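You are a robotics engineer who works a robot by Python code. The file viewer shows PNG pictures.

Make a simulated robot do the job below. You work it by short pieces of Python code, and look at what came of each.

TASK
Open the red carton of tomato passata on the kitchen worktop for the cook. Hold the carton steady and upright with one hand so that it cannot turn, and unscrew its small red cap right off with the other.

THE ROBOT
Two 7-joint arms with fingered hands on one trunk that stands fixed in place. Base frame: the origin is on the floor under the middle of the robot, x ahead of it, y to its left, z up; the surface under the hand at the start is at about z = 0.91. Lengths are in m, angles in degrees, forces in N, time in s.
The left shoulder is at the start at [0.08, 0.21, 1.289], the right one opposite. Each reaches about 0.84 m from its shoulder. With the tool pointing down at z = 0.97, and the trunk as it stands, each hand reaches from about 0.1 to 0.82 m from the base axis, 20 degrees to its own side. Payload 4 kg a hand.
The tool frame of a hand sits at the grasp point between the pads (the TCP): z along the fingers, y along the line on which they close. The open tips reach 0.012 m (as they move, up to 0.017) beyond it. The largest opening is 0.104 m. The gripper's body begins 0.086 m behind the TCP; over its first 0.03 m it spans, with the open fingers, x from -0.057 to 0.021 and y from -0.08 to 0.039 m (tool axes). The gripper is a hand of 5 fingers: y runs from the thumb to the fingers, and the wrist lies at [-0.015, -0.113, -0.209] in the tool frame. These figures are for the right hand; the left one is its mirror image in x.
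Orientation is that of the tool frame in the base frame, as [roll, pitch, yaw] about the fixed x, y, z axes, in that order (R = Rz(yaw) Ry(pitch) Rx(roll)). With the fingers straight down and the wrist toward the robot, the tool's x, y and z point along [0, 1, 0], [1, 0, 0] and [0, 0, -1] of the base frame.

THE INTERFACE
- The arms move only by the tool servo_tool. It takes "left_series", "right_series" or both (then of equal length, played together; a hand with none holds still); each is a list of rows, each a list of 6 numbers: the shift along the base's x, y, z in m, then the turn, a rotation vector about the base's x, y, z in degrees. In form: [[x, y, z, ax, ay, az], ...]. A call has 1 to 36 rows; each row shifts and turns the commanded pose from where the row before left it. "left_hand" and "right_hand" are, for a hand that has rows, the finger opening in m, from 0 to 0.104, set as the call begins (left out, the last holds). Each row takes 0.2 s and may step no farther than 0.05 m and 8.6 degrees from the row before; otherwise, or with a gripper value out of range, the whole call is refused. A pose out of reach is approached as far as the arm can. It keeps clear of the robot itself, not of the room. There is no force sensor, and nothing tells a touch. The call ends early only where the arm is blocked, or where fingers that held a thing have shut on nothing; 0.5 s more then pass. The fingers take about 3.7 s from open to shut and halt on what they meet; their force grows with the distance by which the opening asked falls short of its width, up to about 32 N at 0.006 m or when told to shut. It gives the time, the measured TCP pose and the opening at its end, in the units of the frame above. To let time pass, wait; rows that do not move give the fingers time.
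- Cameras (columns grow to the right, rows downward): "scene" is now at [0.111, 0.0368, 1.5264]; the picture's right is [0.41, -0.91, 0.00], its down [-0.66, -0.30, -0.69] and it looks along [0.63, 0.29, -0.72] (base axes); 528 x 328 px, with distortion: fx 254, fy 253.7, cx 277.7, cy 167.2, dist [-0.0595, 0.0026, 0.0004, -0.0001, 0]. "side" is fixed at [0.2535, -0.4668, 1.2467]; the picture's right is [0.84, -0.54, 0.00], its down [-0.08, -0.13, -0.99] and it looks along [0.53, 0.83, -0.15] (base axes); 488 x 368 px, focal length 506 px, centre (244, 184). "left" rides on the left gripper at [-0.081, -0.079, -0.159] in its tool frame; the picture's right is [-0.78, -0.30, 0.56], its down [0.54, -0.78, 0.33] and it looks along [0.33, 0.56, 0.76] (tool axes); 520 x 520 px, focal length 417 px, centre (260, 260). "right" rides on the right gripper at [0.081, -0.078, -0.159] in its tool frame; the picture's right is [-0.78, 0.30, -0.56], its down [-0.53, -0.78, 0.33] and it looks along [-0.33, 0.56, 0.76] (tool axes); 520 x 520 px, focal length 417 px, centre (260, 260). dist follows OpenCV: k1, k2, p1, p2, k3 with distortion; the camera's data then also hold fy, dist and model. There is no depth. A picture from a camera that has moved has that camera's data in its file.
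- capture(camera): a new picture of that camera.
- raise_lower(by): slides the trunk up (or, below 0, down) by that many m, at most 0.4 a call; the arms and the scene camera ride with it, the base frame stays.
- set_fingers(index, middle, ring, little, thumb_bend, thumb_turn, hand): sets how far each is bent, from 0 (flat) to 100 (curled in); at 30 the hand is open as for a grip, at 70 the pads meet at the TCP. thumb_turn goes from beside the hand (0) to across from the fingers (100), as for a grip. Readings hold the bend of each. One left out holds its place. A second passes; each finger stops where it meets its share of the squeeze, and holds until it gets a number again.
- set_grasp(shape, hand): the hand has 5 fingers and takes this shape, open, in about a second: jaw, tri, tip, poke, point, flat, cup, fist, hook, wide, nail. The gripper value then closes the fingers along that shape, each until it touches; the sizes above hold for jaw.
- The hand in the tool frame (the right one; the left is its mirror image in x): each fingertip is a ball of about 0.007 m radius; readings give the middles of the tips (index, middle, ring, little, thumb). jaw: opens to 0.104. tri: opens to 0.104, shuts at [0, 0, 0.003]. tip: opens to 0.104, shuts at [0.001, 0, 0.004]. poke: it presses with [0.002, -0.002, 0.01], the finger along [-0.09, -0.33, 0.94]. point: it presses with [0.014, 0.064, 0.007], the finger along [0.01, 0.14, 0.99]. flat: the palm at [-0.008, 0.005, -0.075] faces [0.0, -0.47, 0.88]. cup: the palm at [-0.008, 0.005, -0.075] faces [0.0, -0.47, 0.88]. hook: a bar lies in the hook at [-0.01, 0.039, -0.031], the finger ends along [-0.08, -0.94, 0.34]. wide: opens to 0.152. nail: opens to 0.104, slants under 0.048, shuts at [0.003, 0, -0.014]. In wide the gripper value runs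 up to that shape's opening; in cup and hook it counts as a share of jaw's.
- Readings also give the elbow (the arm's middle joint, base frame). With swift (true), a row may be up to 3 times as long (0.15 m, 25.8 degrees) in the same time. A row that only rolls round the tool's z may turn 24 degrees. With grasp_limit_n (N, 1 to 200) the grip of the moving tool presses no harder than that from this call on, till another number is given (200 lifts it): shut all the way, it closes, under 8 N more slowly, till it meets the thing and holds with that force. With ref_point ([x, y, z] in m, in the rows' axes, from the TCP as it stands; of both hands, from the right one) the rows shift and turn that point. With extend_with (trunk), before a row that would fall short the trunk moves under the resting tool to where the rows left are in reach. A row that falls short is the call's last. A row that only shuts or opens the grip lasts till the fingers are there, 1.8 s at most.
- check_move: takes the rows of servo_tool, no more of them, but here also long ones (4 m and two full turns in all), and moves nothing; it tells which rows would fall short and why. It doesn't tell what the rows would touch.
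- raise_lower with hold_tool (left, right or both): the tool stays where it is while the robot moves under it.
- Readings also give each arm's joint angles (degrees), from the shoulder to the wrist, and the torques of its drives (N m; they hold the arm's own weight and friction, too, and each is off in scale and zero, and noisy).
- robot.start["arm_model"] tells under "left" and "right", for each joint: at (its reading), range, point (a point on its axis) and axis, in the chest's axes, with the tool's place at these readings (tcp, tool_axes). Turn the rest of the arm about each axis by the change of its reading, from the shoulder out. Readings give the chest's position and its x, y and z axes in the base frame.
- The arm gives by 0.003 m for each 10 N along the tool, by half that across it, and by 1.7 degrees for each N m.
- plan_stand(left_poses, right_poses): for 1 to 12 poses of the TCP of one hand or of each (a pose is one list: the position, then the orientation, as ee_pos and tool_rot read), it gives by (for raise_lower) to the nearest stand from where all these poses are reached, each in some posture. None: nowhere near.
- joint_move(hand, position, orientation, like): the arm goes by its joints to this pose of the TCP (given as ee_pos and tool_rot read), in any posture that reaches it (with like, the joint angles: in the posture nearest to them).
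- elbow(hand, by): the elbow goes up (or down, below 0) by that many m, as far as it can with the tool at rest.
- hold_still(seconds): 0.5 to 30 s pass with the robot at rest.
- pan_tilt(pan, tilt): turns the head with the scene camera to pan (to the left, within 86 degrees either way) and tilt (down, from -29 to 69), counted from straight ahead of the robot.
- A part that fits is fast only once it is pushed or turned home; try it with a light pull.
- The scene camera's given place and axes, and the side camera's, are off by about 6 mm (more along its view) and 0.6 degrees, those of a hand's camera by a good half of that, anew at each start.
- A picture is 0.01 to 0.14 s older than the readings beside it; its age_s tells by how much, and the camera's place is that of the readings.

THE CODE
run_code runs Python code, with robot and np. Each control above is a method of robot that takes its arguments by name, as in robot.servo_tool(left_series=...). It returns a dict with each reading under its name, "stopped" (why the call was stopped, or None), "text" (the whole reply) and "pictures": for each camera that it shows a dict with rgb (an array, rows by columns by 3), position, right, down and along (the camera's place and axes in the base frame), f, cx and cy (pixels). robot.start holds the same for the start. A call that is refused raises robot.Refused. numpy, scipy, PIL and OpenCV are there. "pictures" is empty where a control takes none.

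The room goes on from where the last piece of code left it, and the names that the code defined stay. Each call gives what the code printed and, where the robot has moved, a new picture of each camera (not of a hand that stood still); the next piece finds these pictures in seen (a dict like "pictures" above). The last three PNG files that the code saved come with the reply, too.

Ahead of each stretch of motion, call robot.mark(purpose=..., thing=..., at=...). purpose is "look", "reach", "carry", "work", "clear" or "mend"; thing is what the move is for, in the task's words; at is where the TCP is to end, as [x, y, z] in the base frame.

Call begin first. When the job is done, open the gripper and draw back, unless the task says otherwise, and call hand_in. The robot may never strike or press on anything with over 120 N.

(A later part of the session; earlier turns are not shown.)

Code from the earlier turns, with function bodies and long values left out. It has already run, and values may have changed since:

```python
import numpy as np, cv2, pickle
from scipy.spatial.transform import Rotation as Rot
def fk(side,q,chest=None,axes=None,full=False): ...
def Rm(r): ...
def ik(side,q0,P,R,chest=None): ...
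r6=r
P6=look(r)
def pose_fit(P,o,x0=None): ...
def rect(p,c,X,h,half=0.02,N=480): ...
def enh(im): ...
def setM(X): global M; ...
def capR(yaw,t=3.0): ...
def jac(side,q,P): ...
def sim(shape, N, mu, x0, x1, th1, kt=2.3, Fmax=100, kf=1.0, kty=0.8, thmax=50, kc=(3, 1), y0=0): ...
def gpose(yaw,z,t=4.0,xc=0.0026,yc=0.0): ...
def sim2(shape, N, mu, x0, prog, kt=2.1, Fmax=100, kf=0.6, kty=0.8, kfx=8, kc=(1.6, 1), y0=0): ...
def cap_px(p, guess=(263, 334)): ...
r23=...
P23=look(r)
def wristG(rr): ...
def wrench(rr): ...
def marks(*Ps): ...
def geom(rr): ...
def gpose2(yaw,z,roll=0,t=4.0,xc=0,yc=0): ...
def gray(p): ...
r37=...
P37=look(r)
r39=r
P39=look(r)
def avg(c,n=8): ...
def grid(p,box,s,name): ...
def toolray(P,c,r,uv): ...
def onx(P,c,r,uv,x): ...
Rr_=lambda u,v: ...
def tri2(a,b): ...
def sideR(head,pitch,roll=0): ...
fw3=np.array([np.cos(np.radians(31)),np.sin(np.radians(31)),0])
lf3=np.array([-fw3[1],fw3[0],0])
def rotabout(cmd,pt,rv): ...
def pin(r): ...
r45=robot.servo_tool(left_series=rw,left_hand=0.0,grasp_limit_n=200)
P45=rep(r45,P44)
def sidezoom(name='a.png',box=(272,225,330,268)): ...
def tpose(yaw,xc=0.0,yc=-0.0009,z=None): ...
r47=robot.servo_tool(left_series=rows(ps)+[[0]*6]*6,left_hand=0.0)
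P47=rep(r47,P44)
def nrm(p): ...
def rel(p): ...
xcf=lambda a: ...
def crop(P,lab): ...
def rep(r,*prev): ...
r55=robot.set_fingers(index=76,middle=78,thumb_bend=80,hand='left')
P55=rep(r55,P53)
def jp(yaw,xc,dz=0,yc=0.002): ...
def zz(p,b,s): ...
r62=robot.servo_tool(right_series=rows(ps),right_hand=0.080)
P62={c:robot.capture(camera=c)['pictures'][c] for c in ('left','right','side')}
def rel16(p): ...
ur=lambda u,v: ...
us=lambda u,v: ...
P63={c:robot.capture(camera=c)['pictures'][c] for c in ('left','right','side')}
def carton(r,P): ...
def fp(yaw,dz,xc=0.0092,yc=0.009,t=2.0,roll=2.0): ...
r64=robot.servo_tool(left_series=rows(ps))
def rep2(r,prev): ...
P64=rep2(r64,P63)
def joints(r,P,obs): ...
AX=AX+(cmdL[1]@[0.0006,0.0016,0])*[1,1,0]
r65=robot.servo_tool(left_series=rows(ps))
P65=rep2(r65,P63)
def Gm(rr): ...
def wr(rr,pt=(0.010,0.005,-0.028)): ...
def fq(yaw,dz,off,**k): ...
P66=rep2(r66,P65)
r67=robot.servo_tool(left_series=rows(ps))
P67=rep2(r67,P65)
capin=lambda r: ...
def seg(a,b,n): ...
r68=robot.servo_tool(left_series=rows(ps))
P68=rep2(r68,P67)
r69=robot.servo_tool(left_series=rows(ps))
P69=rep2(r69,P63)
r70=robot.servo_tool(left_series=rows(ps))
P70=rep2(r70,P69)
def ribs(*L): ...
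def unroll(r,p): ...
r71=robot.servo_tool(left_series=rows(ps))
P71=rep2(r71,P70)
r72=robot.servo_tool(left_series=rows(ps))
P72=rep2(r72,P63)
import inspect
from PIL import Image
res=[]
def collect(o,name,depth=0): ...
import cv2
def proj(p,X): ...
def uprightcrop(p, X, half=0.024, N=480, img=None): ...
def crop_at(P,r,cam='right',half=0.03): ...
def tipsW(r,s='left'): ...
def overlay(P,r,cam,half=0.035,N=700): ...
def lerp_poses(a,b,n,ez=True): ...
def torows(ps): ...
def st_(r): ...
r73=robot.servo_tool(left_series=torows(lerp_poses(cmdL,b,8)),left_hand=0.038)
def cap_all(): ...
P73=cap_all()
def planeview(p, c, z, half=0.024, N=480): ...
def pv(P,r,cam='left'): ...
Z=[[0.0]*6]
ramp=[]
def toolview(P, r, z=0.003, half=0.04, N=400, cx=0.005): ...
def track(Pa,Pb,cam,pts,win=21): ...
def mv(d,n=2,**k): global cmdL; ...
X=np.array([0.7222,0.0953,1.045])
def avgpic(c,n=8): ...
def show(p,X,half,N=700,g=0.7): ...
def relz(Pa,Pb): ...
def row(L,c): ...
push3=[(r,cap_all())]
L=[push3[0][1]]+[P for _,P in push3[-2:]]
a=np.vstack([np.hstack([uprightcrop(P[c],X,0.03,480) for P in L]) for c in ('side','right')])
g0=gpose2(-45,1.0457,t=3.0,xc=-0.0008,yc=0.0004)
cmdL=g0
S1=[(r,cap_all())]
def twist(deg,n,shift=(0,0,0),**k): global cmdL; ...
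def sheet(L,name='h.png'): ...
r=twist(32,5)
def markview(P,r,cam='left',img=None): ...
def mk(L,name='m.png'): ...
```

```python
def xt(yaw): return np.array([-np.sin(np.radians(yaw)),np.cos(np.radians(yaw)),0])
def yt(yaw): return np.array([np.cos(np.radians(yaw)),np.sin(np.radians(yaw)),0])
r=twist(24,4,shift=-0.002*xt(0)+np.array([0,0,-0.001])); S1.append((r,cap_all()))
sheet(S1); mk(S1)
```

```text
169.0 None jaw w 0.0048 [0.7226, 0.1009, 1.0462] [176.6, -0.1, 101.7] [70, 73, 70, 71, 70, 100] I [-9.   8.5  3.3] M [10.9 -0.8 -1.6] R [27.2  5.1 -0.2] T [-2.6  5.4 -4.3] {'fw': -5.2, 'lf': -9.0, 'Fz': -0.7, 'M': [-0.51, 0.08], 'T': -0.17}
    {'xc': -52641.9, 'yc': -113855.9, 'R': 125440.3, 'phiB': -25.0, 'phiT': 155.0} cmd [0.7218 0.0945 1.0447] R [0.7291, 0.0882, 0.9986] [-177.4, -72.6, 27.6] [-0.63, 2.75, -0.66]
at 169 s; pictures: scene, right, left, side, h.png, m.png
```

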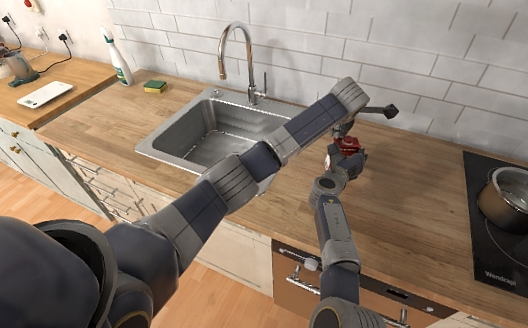

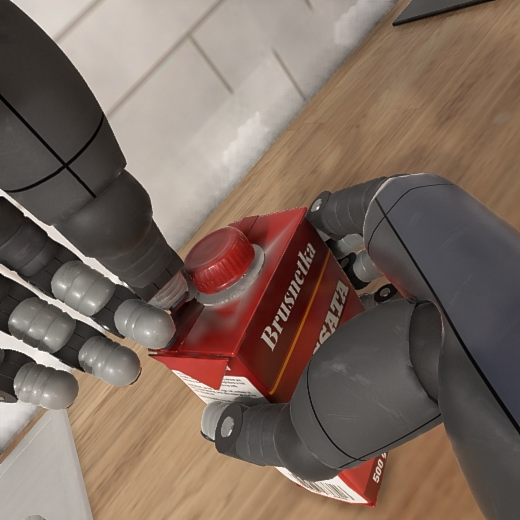

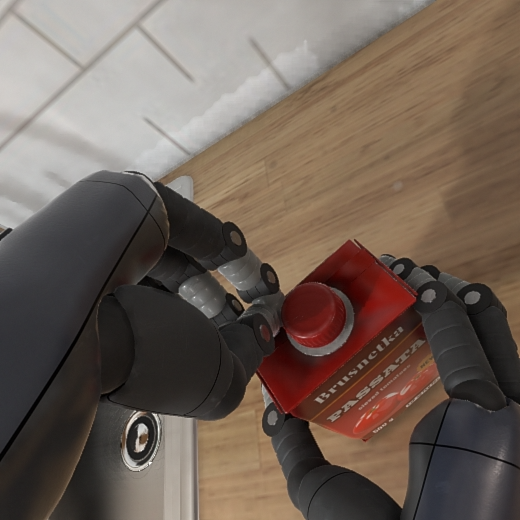

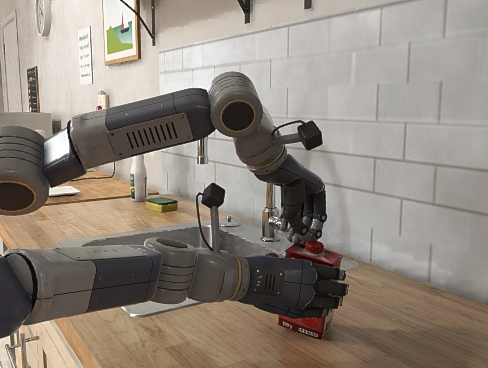

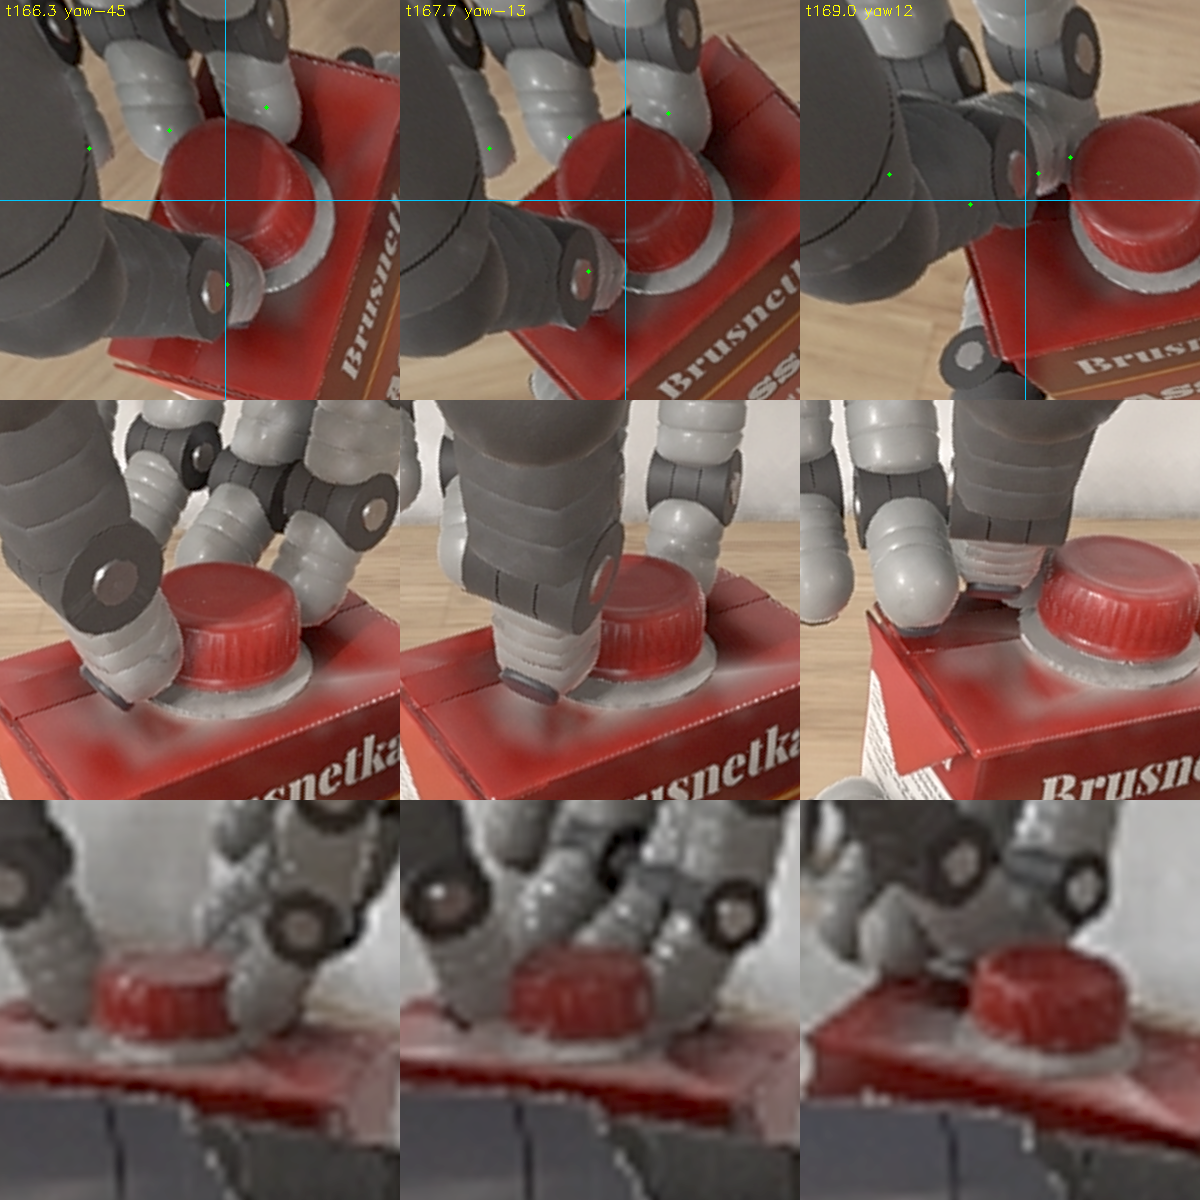

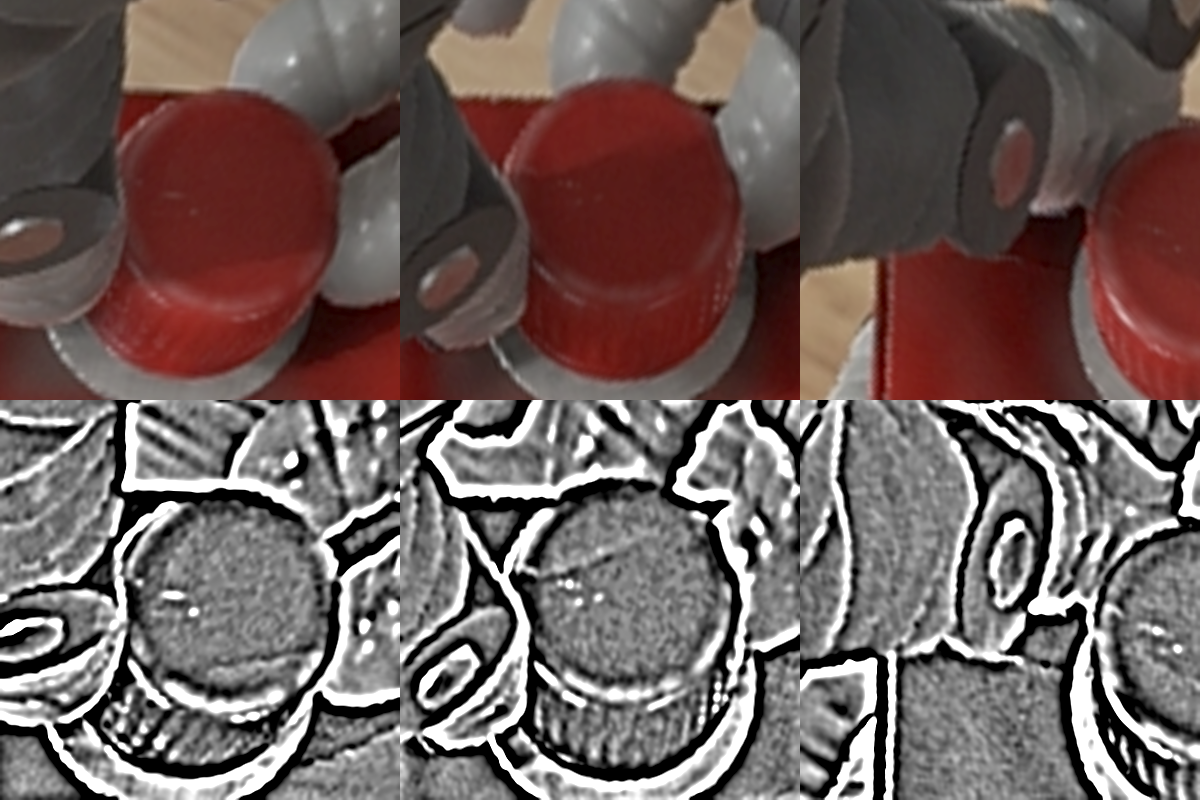

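```python
d=0.5*np.array(fw3)+0.866*np.array(lf3)
robot.mark(purpose='mend',thing='red carton of tomato passata',at=[float(x) for x in cmdL[0]+0.022*d+[0,0,0.025]])
ps=[cmdL]+[(cmdL[0]+s*d+np.array([0,0,z]),cmdL[1]) for s,z in ((0.005,0.0005),(0.012,0.001),(0.019,0.002),(0.023,0.007),(0.023,0.016),(0.022,0.025))]
r=robot.servo_tool(left_series=torows(ps)); cmdL=ps[-1]; st_(r); r76=r; P76=cap_all()
print(r['right_ee_pos'],r['right_tool_rot'],r['right_joint torques'],r['right_gripper_width'],r['right_fingertips'])
print(carton(r76,P76)); print(carton(r73,P73))
```

```text
171.4 None jaw w 0.0 [0.7224, 0.1163, 1.0707] [176.8, 0.2, 101.0] [67, 71, 71, 71, 66, 100] I [-6.3  4.9  5. ] M [12.5  2.5  4.6] R [27.2  3.4 -0.2] T [ 0.4 -5.1 -1.3] {'fw': 0.4, 'lf': 0.0, 'Fz': -0.6, 'M': [0.02, -0.0], 'T': -0.02}
[0.7272, 0.0968, 0.9966] [178.8, -72.3, 32.0] [-0.51, 11.54, -1.26, 3.97, -0.25, 0.15, 0.08] 0.0627 [[0.0055, 0.0401, 0.0047], [-0.0109, 0.0419, 0.004], [-0.0269, 0.0418, 0.0001], [-0.0417, 0.0386, -0.0114], [-0.0006, -0.0408, 0.0037]]
(array([ 0.7244,  0.0933,  0.9093, -0.1003, -0.0327, 30.7693]), array([0.7242, 0.0934, 1.044 ]))
(array([ 0.7243,  0.0952,  0.9108, -0.1701,  0.0496, 29.7929]), array([0.7242, 0.0956, 1.0455]))
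at 171 s; pictures: scene, right, left, side
```

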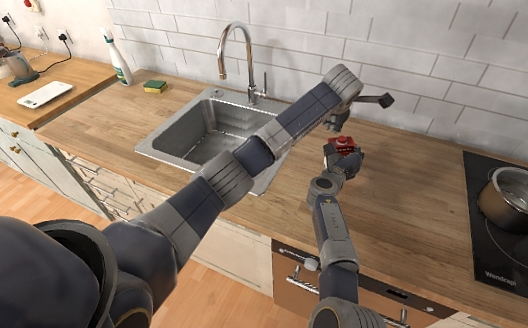

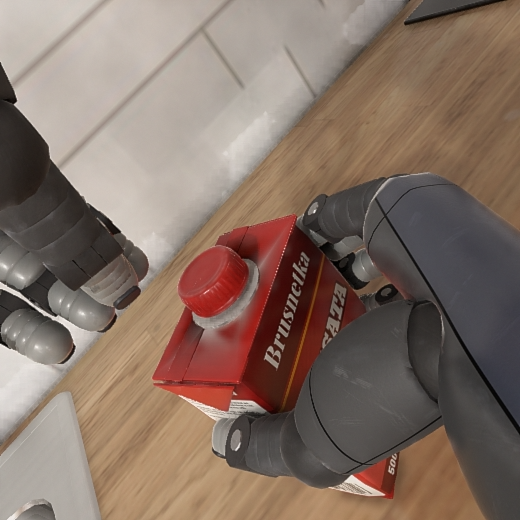

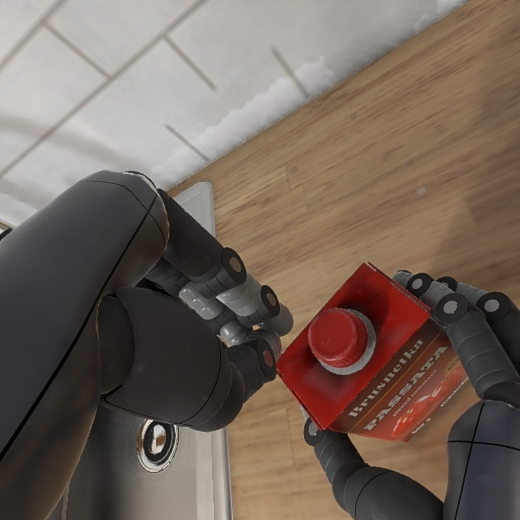

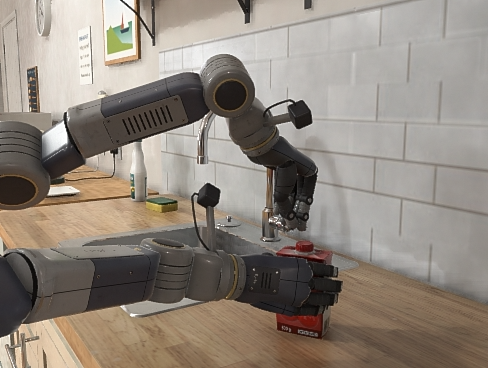

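```python
def profile(P,r,x,cam='side',y0=-0.06,y1=0.125,z0=-0.115,z1=0.02,s=7000,off=(0,0)):
    p=P[cam]; R=Rm(r['left_tool_rot']); ys=np.arange(y0,y1,1/s); zs=np.arange(z0,z1,1/s); Y,Zz=np.meshgrid(ys,zs)
    D=np.stack([np.full_like(Y,x),Y,Zz],-1)@R.T+np.array(r['left_ee_pos'])-np.array(p['position']); zz_=D@np.array(p['along'])
    mx=(off[0]+p['cx']+p['f']*(D@np.array(p['right']))/zz_).astype(np.float32); my=(off[1]+p['cy']+p['f']*(D@np.array(p['down']))/zz_).astype(np.float32)
    im=cv2.remap(p['rgb'],mx,my,cv2.INTER_LANCZOS4); im=np.clip(255*(im/255.)**0.55,0,255).astype(np.uint8).copy()
    for y in np.arange(-0.06,0.13,0.02):
        for z in np.arange(-0.1,0.021,0.02):
            cv2.drawMarker(im,(int((y-y0)*s),int((z-z0)*s)),(0,200,255),cv2.MARKER_CROSS,7,1)
        cv2.putText(im,f'{y*1000:.0f}',(int((y-y0)*s),14),0,0.5,(255,255,0),1)
    for z in np.arange(-0.1,0.021,0.02): cv2.putText(im,f'{z*1000:.0f}',(2,int((z-z0)*s)),0,0.5,(255,255,0),1)
    return im
# side camera offset from the cap
for P_,r_ in ((P64,r64),(P62,r62)):
    print(proj(P_['side'],(0.7225,0.0959,1.0455)), [proj(P_['side'],t).round(1) for t in tipsW(r_)])
a=cv2.resize(P63['side']['rgb'][150:270,240:390],None,fx=8,fy=8,interpolation=cv2.INTER_CUBIC)
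Image.fromarray(a).save('a.png')
Image.fromarray(profile(P64,r64,0.010)).save('h.png')
Image.fromarray(profile(P64,r64,-0.008)).save('h2.png')
```

```text
[307.9632 244.853 ] [array([296.3, 232.4]), array([364.8, 240. ]), array([287.8, 225.7]), array([287.7, 213.4]), array([321.6, 225.4])]
[307.9632 244.853 ] [array([303.2, 206.4]), array([338.6, 202.9]), array([286.7, 200.6]), array([281.3, 191.4]), array([358.8, 211.3])]
at 171 s; pictures: a.png, h.png, h2.png
```

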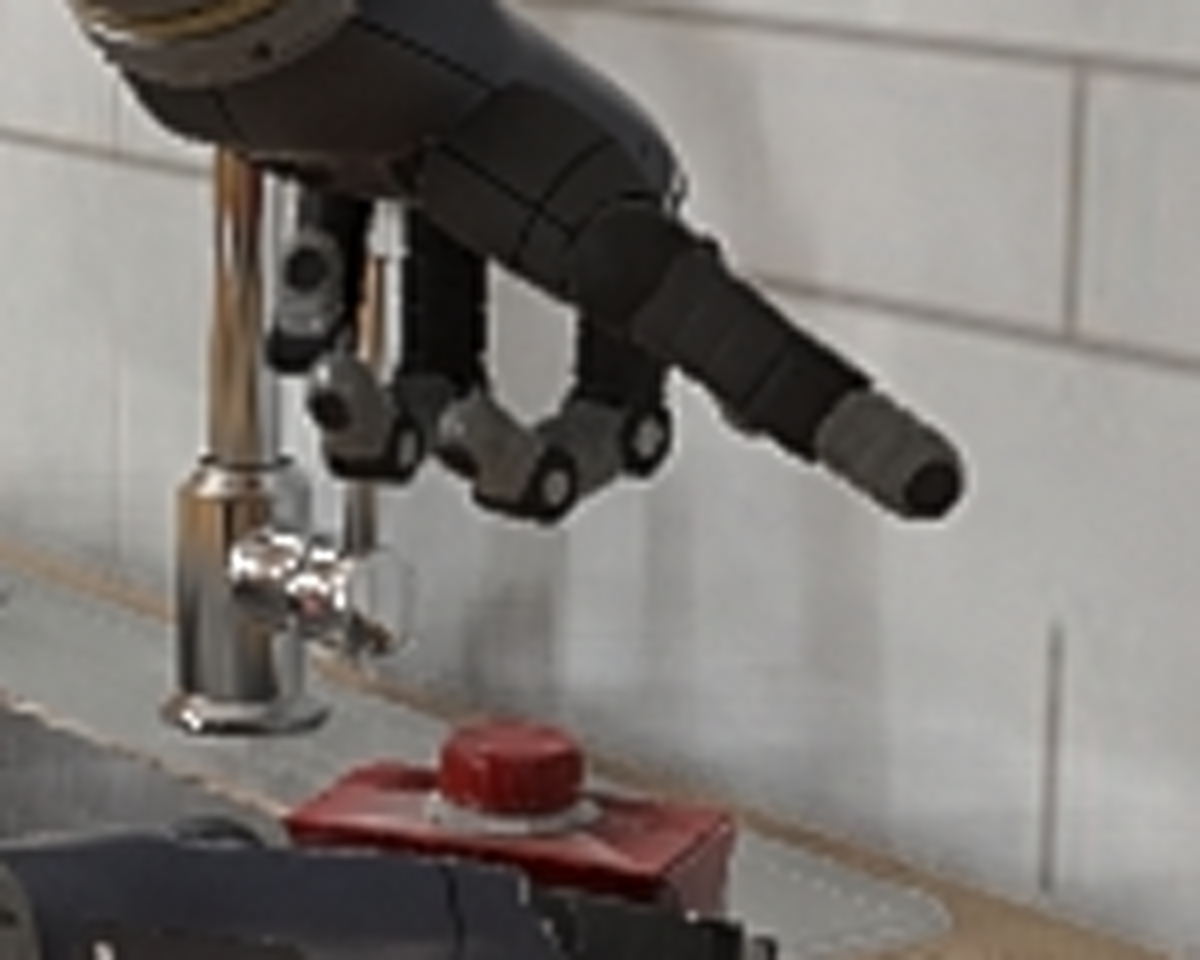

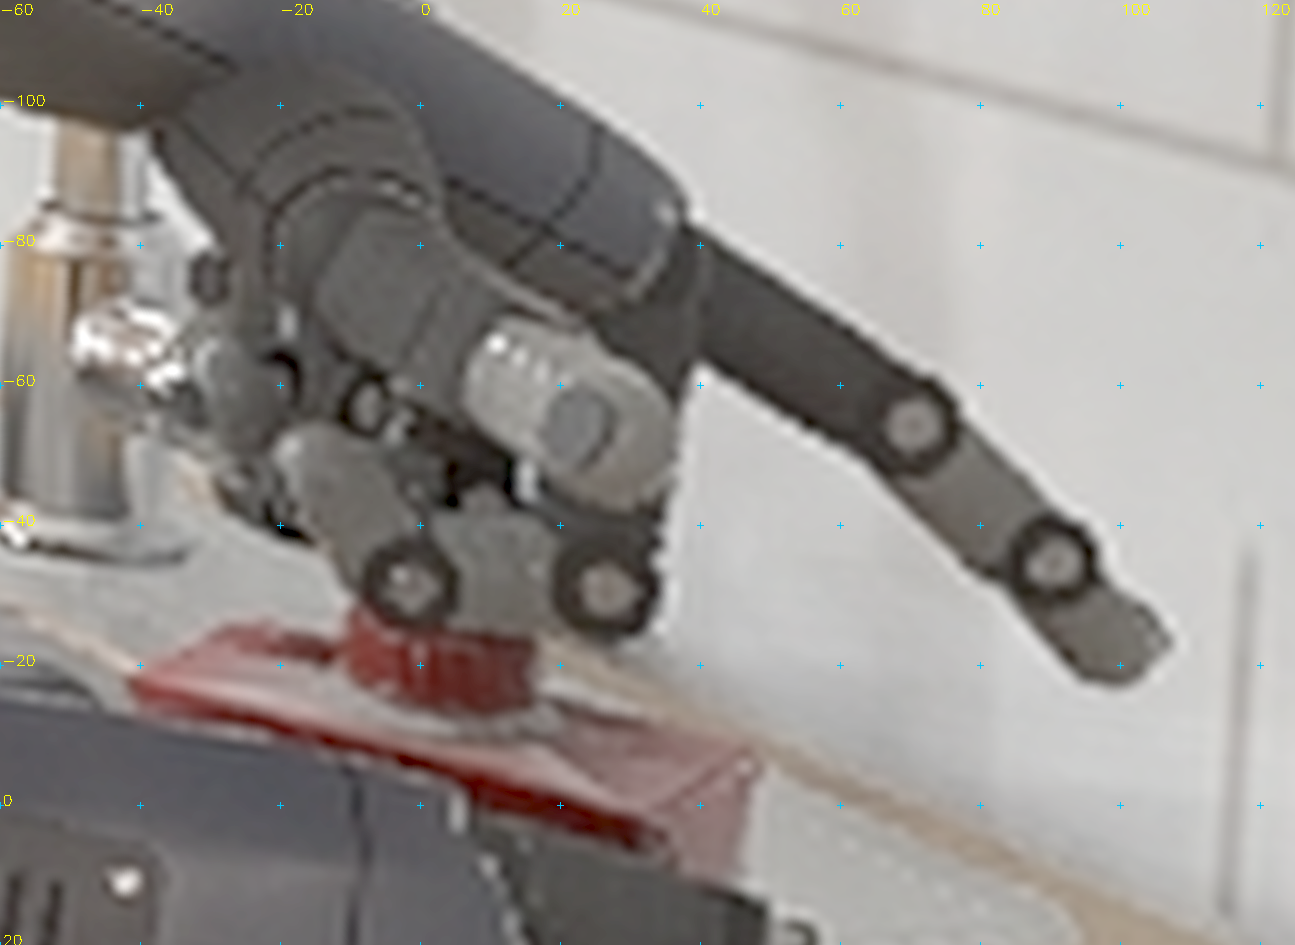

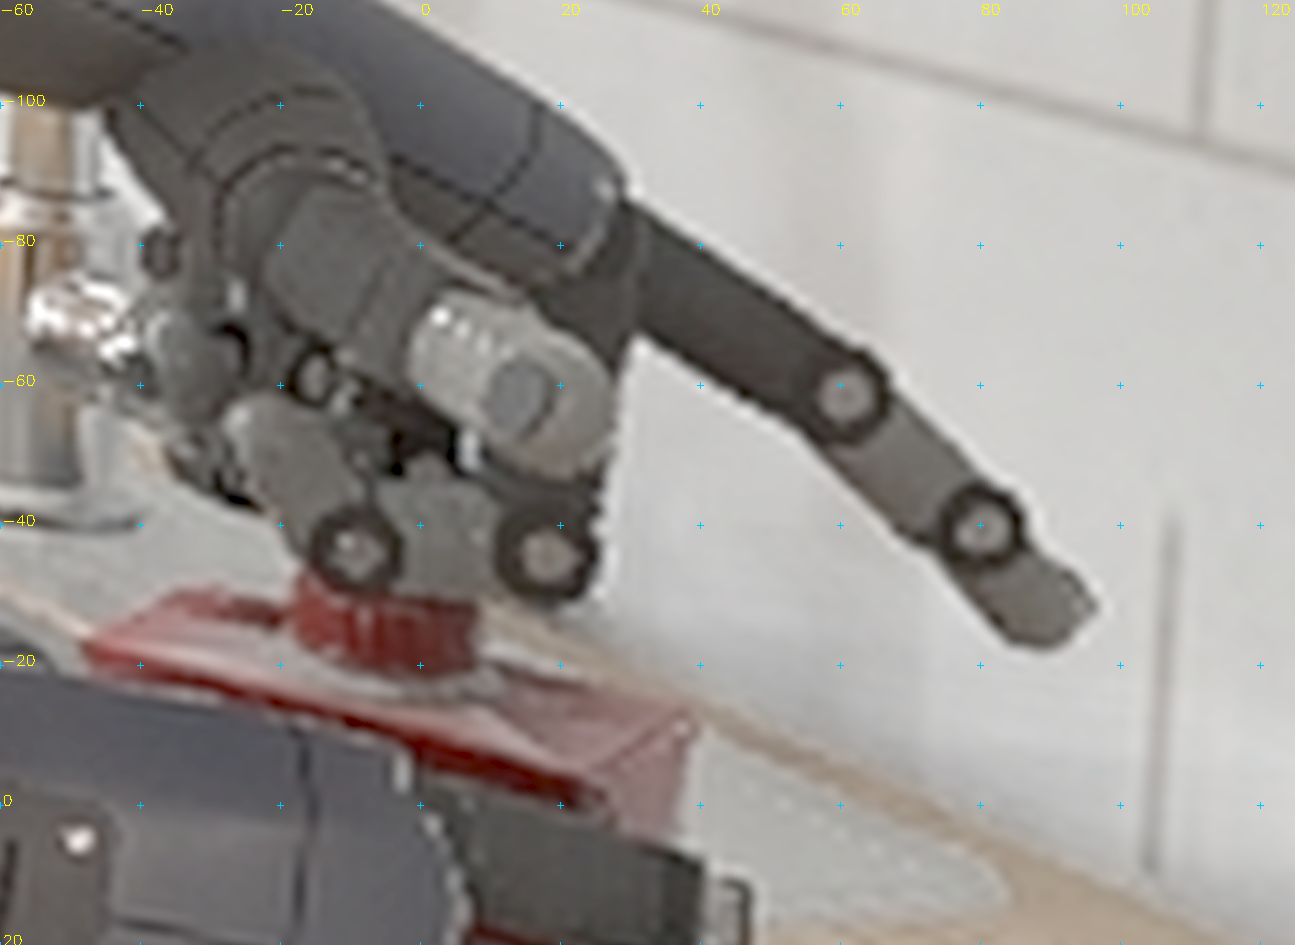

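```python
r66=[o for t,n,o in res if abs(t-127.8)<0.05][0]
c73=carton(r73,P73)[1]
for nm,r_,P_ in (('64',r64,P64),('65',r65,P65),('66',r66,P66),('67',r67,P67),('68',r68,P68),('69',r69,P69),('70',r70,P70),('71',r71,P71),('72',r72,P72)):
    Xc_,c=carton(r_,P_); cw=c-c73+np.array([0.7225,0.0955,1.0455])
    print(nm, r_['left_tool_rot'], (Rm(r_['left_tool_rot']).T@(cw-np.array(r_['left_ee_pos']))*1000).round(1), Xc_[3:].round(1), (1000*(c-c73)).round(1), r_['left_joint torques'], r_['left_joint angles'])
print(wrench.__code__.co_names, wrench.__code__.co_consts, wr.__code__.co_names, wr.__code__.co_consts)
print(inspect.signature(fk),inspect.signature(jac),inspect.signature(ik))
print(robot.start['arm_model']['left'])
```

```text
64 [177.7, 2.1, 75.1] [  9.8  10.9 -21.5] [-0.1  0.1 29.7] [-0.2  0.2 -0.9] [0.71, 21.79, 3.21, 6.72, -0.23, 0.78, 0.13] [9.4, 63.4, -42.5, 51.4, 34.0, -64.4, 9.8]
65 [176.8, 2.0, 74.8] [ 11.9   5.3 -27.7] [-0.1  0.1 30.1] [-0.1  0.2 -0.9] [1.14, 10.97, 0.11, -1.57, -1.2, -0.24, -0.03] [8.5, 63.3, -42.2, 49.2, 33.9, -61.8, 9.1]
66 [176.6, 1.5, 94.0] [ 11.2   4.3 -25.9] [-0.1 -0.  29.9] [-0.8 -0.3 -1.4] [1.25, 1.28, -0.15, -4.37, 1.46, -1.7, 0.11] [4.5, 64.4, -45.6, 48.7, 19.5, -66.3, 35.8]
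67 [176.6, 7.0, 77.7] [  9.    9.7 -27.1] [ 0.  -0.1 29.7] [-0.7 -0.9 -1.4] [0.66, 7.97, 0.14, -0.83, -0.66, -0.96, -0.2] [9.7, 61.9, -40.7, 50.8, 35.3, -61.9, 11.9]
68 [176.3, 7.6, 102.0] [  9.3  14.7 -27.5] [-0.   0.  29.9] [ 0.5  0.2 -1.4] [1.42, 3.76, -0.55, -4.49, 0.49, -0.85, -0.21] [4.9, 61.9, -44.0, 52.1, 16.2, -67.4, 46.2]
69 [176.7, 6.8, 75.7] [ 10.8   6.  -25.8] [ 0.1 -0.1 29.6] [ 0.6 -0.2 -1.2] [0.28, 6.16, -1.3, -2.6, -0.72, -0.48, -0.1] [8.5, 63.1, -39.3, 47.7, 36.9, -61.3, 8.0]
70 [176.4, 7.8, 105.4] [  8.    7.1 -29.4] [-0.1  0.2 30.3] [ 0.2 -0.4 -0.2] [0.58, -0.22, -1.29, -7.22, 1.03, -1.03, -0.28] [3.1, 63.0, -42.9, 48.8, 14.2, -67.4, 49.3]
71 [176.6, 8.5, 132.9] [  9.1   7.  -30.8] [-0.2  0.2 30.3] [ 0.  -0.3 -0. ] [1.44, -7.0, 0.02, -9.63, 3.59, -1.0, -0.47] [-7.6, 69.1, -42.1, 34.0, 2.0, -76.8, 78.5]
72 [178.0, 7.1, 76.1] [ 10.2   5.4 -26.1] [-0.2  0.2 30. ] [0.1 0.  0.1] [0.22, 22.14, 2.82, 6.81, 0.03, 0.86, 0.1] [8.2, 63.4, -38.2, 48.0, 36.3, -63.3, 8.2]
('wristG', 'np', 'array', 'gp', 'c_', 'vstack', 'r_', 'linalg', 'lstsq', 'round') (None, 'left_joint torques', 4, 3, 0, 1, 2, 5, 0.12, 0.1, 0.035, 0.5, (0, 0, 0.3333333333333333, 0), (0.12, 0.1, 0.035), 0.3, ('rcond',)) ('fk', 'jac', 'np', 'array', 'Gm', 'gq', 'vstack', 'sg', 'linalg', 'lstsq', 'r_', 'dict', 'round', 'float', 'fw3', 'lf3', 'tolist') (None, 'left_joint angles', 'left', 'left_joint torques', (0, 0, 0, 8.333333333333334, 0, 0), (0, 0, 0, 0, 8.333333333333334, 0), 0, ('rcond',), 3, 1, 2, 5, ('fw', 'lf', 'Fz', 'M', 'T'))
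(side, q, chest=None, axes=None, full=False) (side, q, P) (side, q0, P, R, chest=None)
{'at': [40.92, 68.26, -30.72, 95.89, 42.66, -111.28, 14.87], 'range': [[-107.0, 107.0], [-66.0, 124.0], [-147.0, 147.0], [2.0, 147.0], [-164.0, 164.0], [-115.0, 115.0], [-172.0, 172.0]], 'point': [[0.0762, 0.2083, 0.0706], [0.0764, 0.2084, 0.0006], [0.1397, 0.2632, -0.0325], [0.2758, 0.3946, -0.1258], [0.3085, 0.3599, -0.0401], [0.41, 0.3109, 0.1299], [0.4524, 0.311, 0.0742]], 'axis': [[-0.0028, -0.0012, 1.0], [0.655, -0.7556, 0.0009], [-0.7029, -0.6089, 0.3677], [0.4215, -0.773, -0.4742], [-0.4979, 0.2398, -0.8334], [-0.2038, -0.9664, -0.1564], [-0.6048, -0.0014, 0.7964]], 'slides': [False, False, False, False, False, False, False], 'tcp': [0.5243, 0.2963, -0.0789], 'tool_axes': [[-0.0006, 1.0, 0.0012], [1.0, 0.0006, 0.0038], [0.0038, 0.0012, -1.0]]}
at 171 s; pictures: none, as the robot has not moved
```

```python
L=[('jaw5',ramp[0][1],ramp[0][2]),('jaw10',ramp[1][1],ramp[1][2]),('jaw18',ramp[2][1],ramp[2][2]),('jawF',ramp[3][1],ramp[3][2]),('jawF2',S1[0][0],S1[0][1]),('tri',r6,P6),('tip',r45,P45),('tip',r47,P47),('hold',r55,P55),('jaw23',r23,P23),('jaw37',r37,P37),('hold39',r39,P39)]
t=[]
for nm,r_,P_ in L:
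    im=cv2.resize(P_['left']['rgb'][295:420,215:330],None,fx=3.2,fy=3.2,interpolation=cv2.INTER_CUBIC); im=np.clip(255*(im/255.)**0.65,0,255).astype(np.uint8).copy()
    cv2.putText(im,nm,(5,18),0,0.6,(255,255,0),1); t.append(im)
Image.fromarray(np.vstack([np.hstack(t[i:i+4]) for i in (0,4,8)])).save('h.png')
def tm(a,b,c,h,R=14):
    ga,gb=[cv2.resize(cv2.cvtColor(x['left']['rgb'],cv2.COLOR_RGB2GRAY).astype(np.float32),None,fx=4,fy=4,interpolation=cv2.INTER_CUBIC) for x in (a,b)]
    x,y=c[0]*4,c[1]*4; h*=4; R*=4
    s=cv2.matchTemplate(gb[y-h-R:y+h+R,x-h-R:x+h+R],ga[y-h:y+h,x-h:x+h],cv2.TM_CCOEFF_NORMED); _,v,_,l=cv2.minMaxLoc(s)
    return (np.array(l)-R)/4,v
for nm,r_,P_ in L:
    d,v=tm(ramp[0][2],P_,(283,386),14)
    print(nm,d,round(v,2),np.round(cap_px(P_['left'])[0],1),r_['left_ee_pos'][2],np.array(r_['left_fingertips'][4])*1000,r_['left_bend'][4])
```

```text
jaw5 [0. 0.] 1.0 [-2.1 -2.1] 1.046 [  0.2 -20.9   3.4] 61.0
jaw10 [-1.   -1.75] 0.98 [-2.2 -2.2] 1.046 [ -0.3 -19.3   2.9] 62.0
jaw18 [-1.75 -4.5 ] 0.97 [-2. -2.] 1.0458 [ -0.2 -18.    3.5] 62.0
jawF [-3.   -8.25] 0.87 [-2.3 -1.9] 1.0459 [ -0.2 -18.    3.5] 62.0
jawF2 [-3.25 -9.75] 0.91 [-4.5 -1.2] 1.0461 [ -0.5 -16.9   3.5] 63.0
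tri [-3.5  -7.25] 0.94 [-0.6 -0.2] 1.0438 [  1.2 -16.9   2.7] 63.0
tip [-4.25 -4.  ] 0.9 [-0.7 -1.2] 1.0438 [  0.5 -18.    2.4] 62.0
tip [-4.25 -7.  ] 0.89 [-2.  -0.7] 1.0455 [  1.2 -16.6   1.9] 62.0
hold [  0.5 -13.5] 0.87 [-3.   1.2] 1.0442 [ -1.6 -15.1   4.1] 66.0
jaw23 [ -3.75 -12.75] 0.8 [2.8 0.4] 1.0423 [ -1.2 -16.1   2.1] 63.0
jaw37 [ -5.75 -11.25] 0.75 [-1.7  2.2] 1.0426 [  0.6 -14.5   2.8] 63.0
hold39 [ -5.   -13.25] 0.72 [-0.9  1.6] 1.0421 [ -0.1 -14.7   1.5] 63.0
at 171 s; pictures: h.png
```

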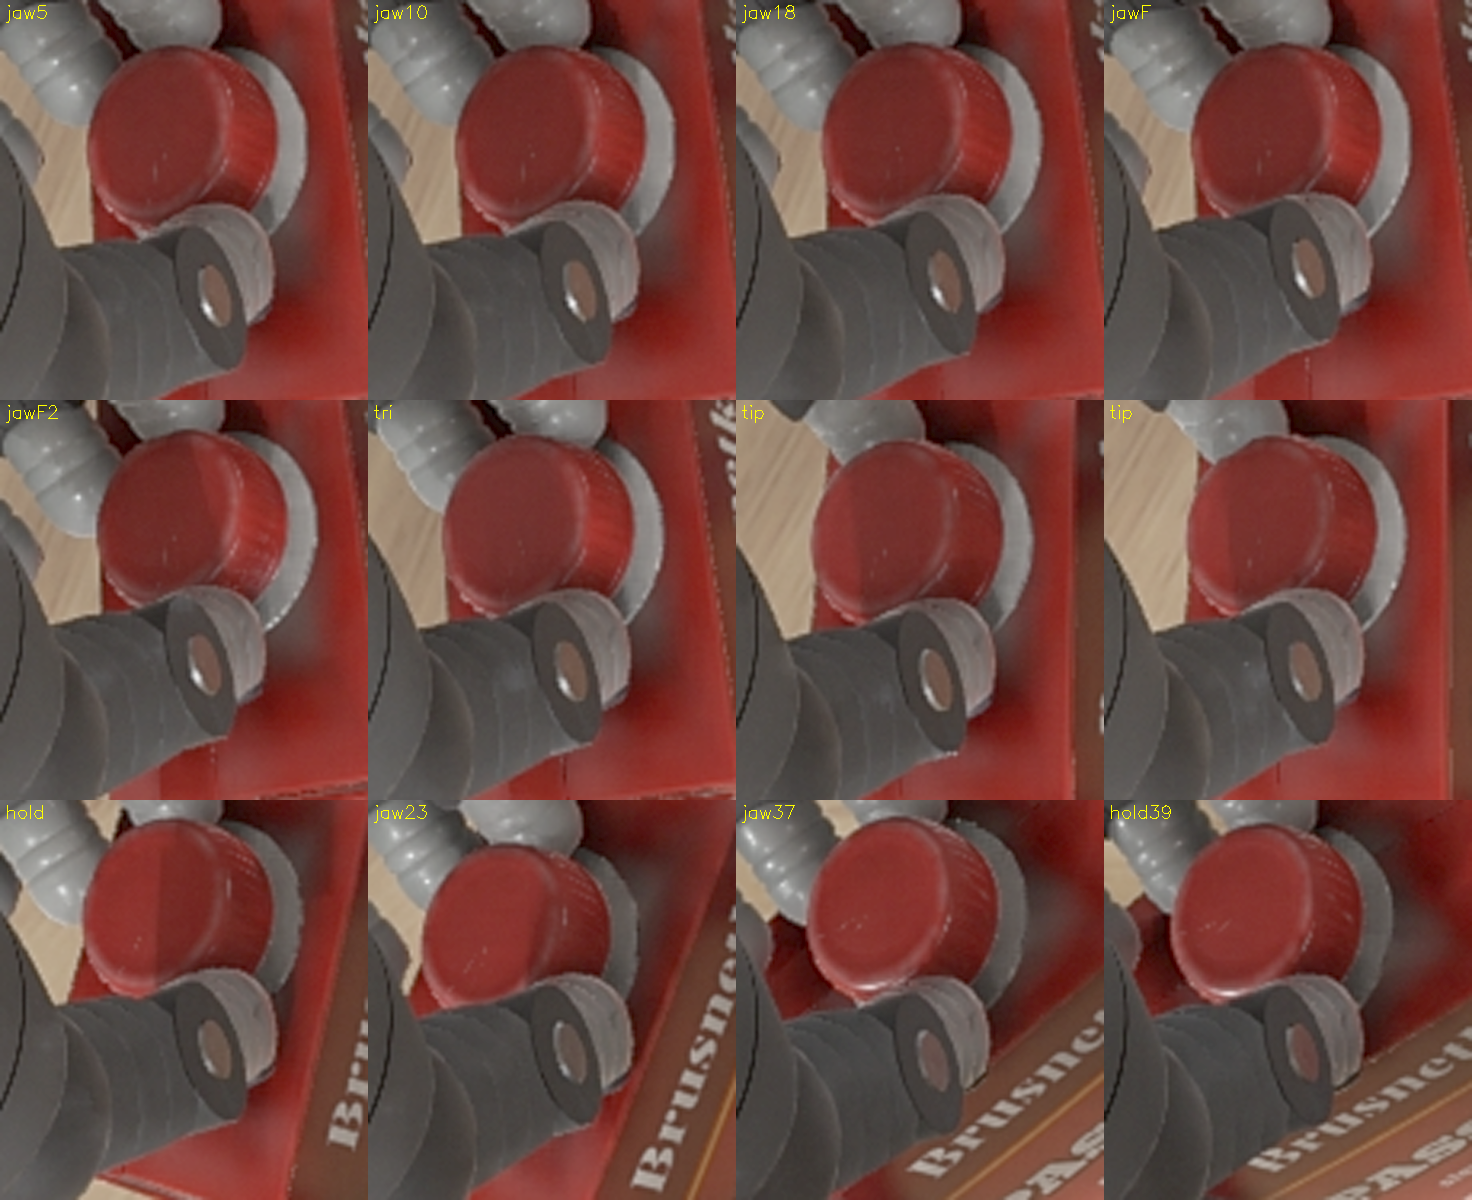

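```python
R0=np.array([[0,1,0],[1,0,0],[0,0,-1.]]).T
CAP=np.array([0.7225,0.0935,1.0455])
def vpose(yaw,dz=0,c=(0.0255,-0.002,-0.032),roll=42,t=0,off=(0,0)):
    R=Rot.from_euler('z',yaw,degrees=True).as_matrix()@Rot.from_euler('y',-t,degrees=True).as_matrix()@R0@Rot.from_euler('y',roll,degrees=True).as_matrix().T
    if R[2,0]*roll>0: R=Rot.from_euler('z',yaw,degrees=True).as_matrix()@Rot.from_euler('y',-t,degrees=True).as_matrix()@R0@Rot.from_euler('y',roll,degrees=True).as_matrix()
    return (CAP+np.array([off[0],off[1],dz])-R@np.array(c),R)
print(vpose(0)); print(vpose(0,roll=0,t=3)[1],capR(0,3))
print('right cam',P76['right']['position'])
for yaw in (-40,-30,-15,0,15,25):
    p,R=vpose(yaw)
    w=p+R@np.array([0.015,-0.113,-0.209]); cam=p+R@np.array([-0.081,-0.079,-0.159]); heel=p+R@np.array([0.015,-0.05,-0.12])
    rc=np.array(P76['right']['position'])
    print(yaw,'wrist',w.round(3),np.linalg.norm(w-rc).round(3),'cam',cam.round(3),np.linalg.norm(cam-rc).round(3),'heel',heel.round(3),np.linalg.norm(heel-rc).round(3))
ps=[cmdL,vpose(-30,0.015),vpose(-30,0),vpose(-30,-0.04),vpose(-10,-0.04),vpose(15,-0.04)]
print(robot.check_move(left_series=torows(ps))['text'])
o=fk('left',r76['left_joint angles'],full=True); print(type(o),[np.round(x,3) for x in o])
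```

```text
(array([0.7245, 0.0531, 1.0388]), array([[ 0.    ,  1.    ,  0.    ],
       [ 0.7431,  0.    , -0.6691],
       [-0.6691,  0.    , -0.7431]]))
[[ 0.      0.9986  0.0523]
 [ 1.      0.      0.    ]
 [ 0.      0.0523 -0.9986]] [[ 0.      0.9986  0.0523]
 [ 1.     -0.     -0.    ]
 [ 0.      0.0523 -0.9986]]
right cam [0.5792 0.0997 1.1229]
-40 wrist [0.709 0.25  1.184] 0.207 cam [0.667 0.147 1.211] 0.134 heel [0.719 0.163 1.118] 0.153
-30 wrist [0.682 0.245 1.184] 0.188 cam [0.659 0.137 1.211] 0.125 heel [0.706 0.162 1.118] 0.142
-15 wrist [0.644 0.229 1.184] 0.157 cam [0.65  0.119 1.211] 0.115 heel [0.689 0.155 1.118] 0.123
0 wrist [0.612 0.204 1.184] 0.125 cam [0.646 0.099 1.211] 0.11 heel [0.674 0.145 1.118] 0.105
15 wrist [0.587 0.172 1.184] 0.095 cam [0.647 0.079 1.211] 0.113 heel [0.663 0.13  1.118] 0.089
25 wrist [0.575 0.147 1.184] 0.077 cam [0.65  0.066 1.211] 0.118 heel [0.657 0.12  1.118] 0.081
left hand would fall short: row 2, 3 (row 2: joint 4 at its end (1 is at the shoulder); short by 0.013 m and 2.0 degrees; another posture of the arm reaches the last pose; with extend_with the robot looks for a place from which the rows are in reach)
left fingertips at the last pose, as now bent (base frame): [[0.743, 0.047, 1.001], [0.737, 0.061, 0.989], [0.735, 0.074, 0.982], [0.731, 0.094, 0.98], [0.731, 0.054, 1.0]]
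<class 'tuple'> [array([0.719, 0.116, 1.071]), array([[-0.192,  0.98 ,  0.06 ],
       [ 0.981,  0.192,  0.009],
       [-0.003,  0.061, -0.998]]), array([[0.08 , 0.211, 1.359],
       [0.08 , 0.211, 1.289],
       [0.164, 0.22 , 1.256],
       [0.352, 0.253, 1.168],
       [0.422, 0.2  , 1.211],
       [0.593, 0.107, 1.273],
       [0.637, 0.116, 1.22 ]])]
at 171 s; pictures: scene, side
```

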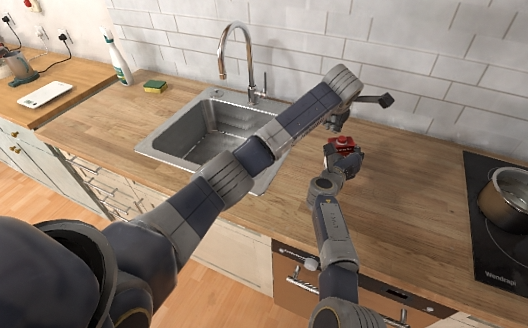

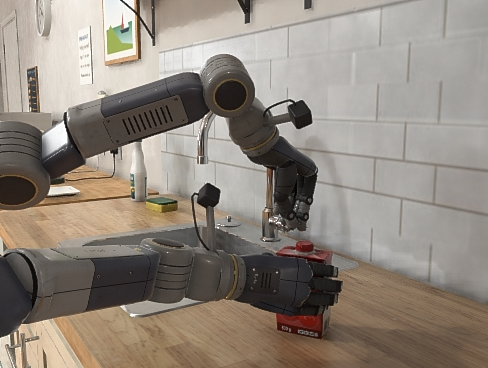

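```python
for y0 in (-24,-20,-16):
    ps=[cmdL,vpose(y0,0.02,roll=40),vpose(y0,0,roll=40),vpose(y0,-0.03,roll=40),vpose(0,-0.04,roll=40),vpose(15,-0.04,roll=40)]
    print(y0,robot.check_move(left_series=torows(ps))['text'].split('\n')[0])
q=r76['left_joint angles']
for y0 in (15,0,-10,-16,-20):
    o=ik('left',q,*vpose(y0,0,roll=40)); print(y0,[np.round(x,1) for x in o] if isinstance(o,tuple) else np.round(o,1))
    q=o[0] if isinstance(o,tuple) else o
    J=jac('left',q,CAP); print('   torque for 70 N',(J.T@np.array([0,0,-70,0,0,0])).round(1), fk('left',q,full=True)[2][3:].round(3).tolist())
```

```text
-24 every row is in reach
-20 every row is in reach
-16 every row is in reach
15 [  8.1  55.1 -29.8  53.   34.3 -51.5  42.4]
Traceback (most recent call last):
  File "code134", line 8, in <module>
    J=jac('left',q,CAP); print('   torque for 70 N',(J.T@np.array([0,0,-70,0,0,0])).round(1), fk('left',q,full=True)[2][3:].round(3).tolist())
                                                     ~~~^~~~~~~~~~~~~~~~~~~~~~~~~~
ValueError: matmul: Input operand 1 has a mismatch in its core dimension 0, with gufunc signature (n?,k),(k,m?)->(n?,m?) (size 6 is different from 7)
at 171 s; pictures: scene, side
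```

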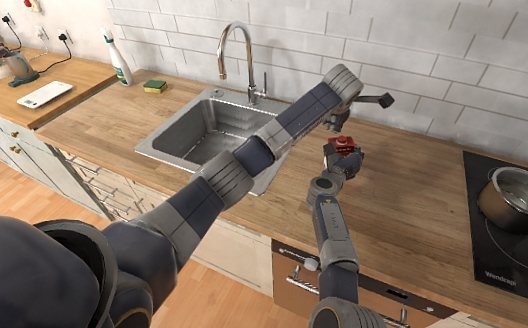

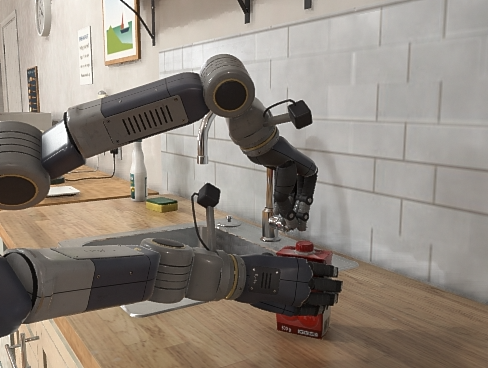

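```python
cV=np.array([0.0255,-0.002,-0.032])
def lerp_about(a,b,n,c,ez=True):
    A=(a[0]+a[1]@c,a[1]); B=(b[0]+b[1]@c,b[1])
    return [(p-R@c,R) for p,R in lerp_poses(A,B,n,ez)]
hov=vpose(-15,0.016,cV,roll=40)
robot.mark(purpose='reach',thing='red cap',at=[float(x) for x in vpose(-18,0,cV,roll=40)[0]])
r=robot.set_fingers(index=88,middle=88,ring=5,little=95,thumb_bend=30,thumb_turn=55,hand='left'); st_(r)
r77=robot.servo_tool(left_series=torows(lerp_about(cmdL,hov,10,cV))); cmdL=hov; st_(r77); print(r77['left_fingertips'],r77['left_joint angles'],r77['left_joint torques'])
P77=cap_all()
a=np.hstack([show(P77['right'],CAP+[0,0,0.015],0.045,700,0.6),show(P77['side'],CAP+[0,0,0.02],0.06,700,0.6)])
Image.fromarray(a).save('h.png')
```

```text
172.7 None fingers w 0.0636 [0.7224, 0.1164, 1.0707] [176.8, 0.2, 101.0] [65, 81, 27, 83, 32, 71] I [-7.4  8.5  5.9] M [ 10.  -14.  -17.4] R [28.5 63.   0.4] T [-41.4 -61.   -4.9] {'fw': -0.2, 'lf': 0.2, 'Fz': 0.0, 'M': [0.03, -0.01], 'T': 0.0}
175.2 None fingers w 0.0592 [0.7147, 0.0529, 1.0562] [180.0, 39.9, 75.2] [85, 88, 5, 95, 34, 55] I [ -4.3 -15.6 -27.1] M [  8.7 -13.5 -34.2] R [ 32.   92.2 -18.5] T [-65.  -56.3 -16.9] {'fw': -1.4, 'lf': 1.2, 'Fz': 1.6, 'M': [-0.09, -0.01], 'T': 0.3}
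[[-0.0043, -0.0156, -0.0271], [0.0087, -0.0135, -0.0342], [0.032, 0.0922, -0.0185], [0.0344, -0.0134, -0.0592], [-0.065, -0.0563, -0.0169]] [6.7, 66.3, -19.9, 32.3, 61.2, -65.2, -4.4] [0.67, 23.09, 1.67, 7.91, 1.11, 0.49, -0.03]
at 175 s; pictures: scene, left, side, h.png
```

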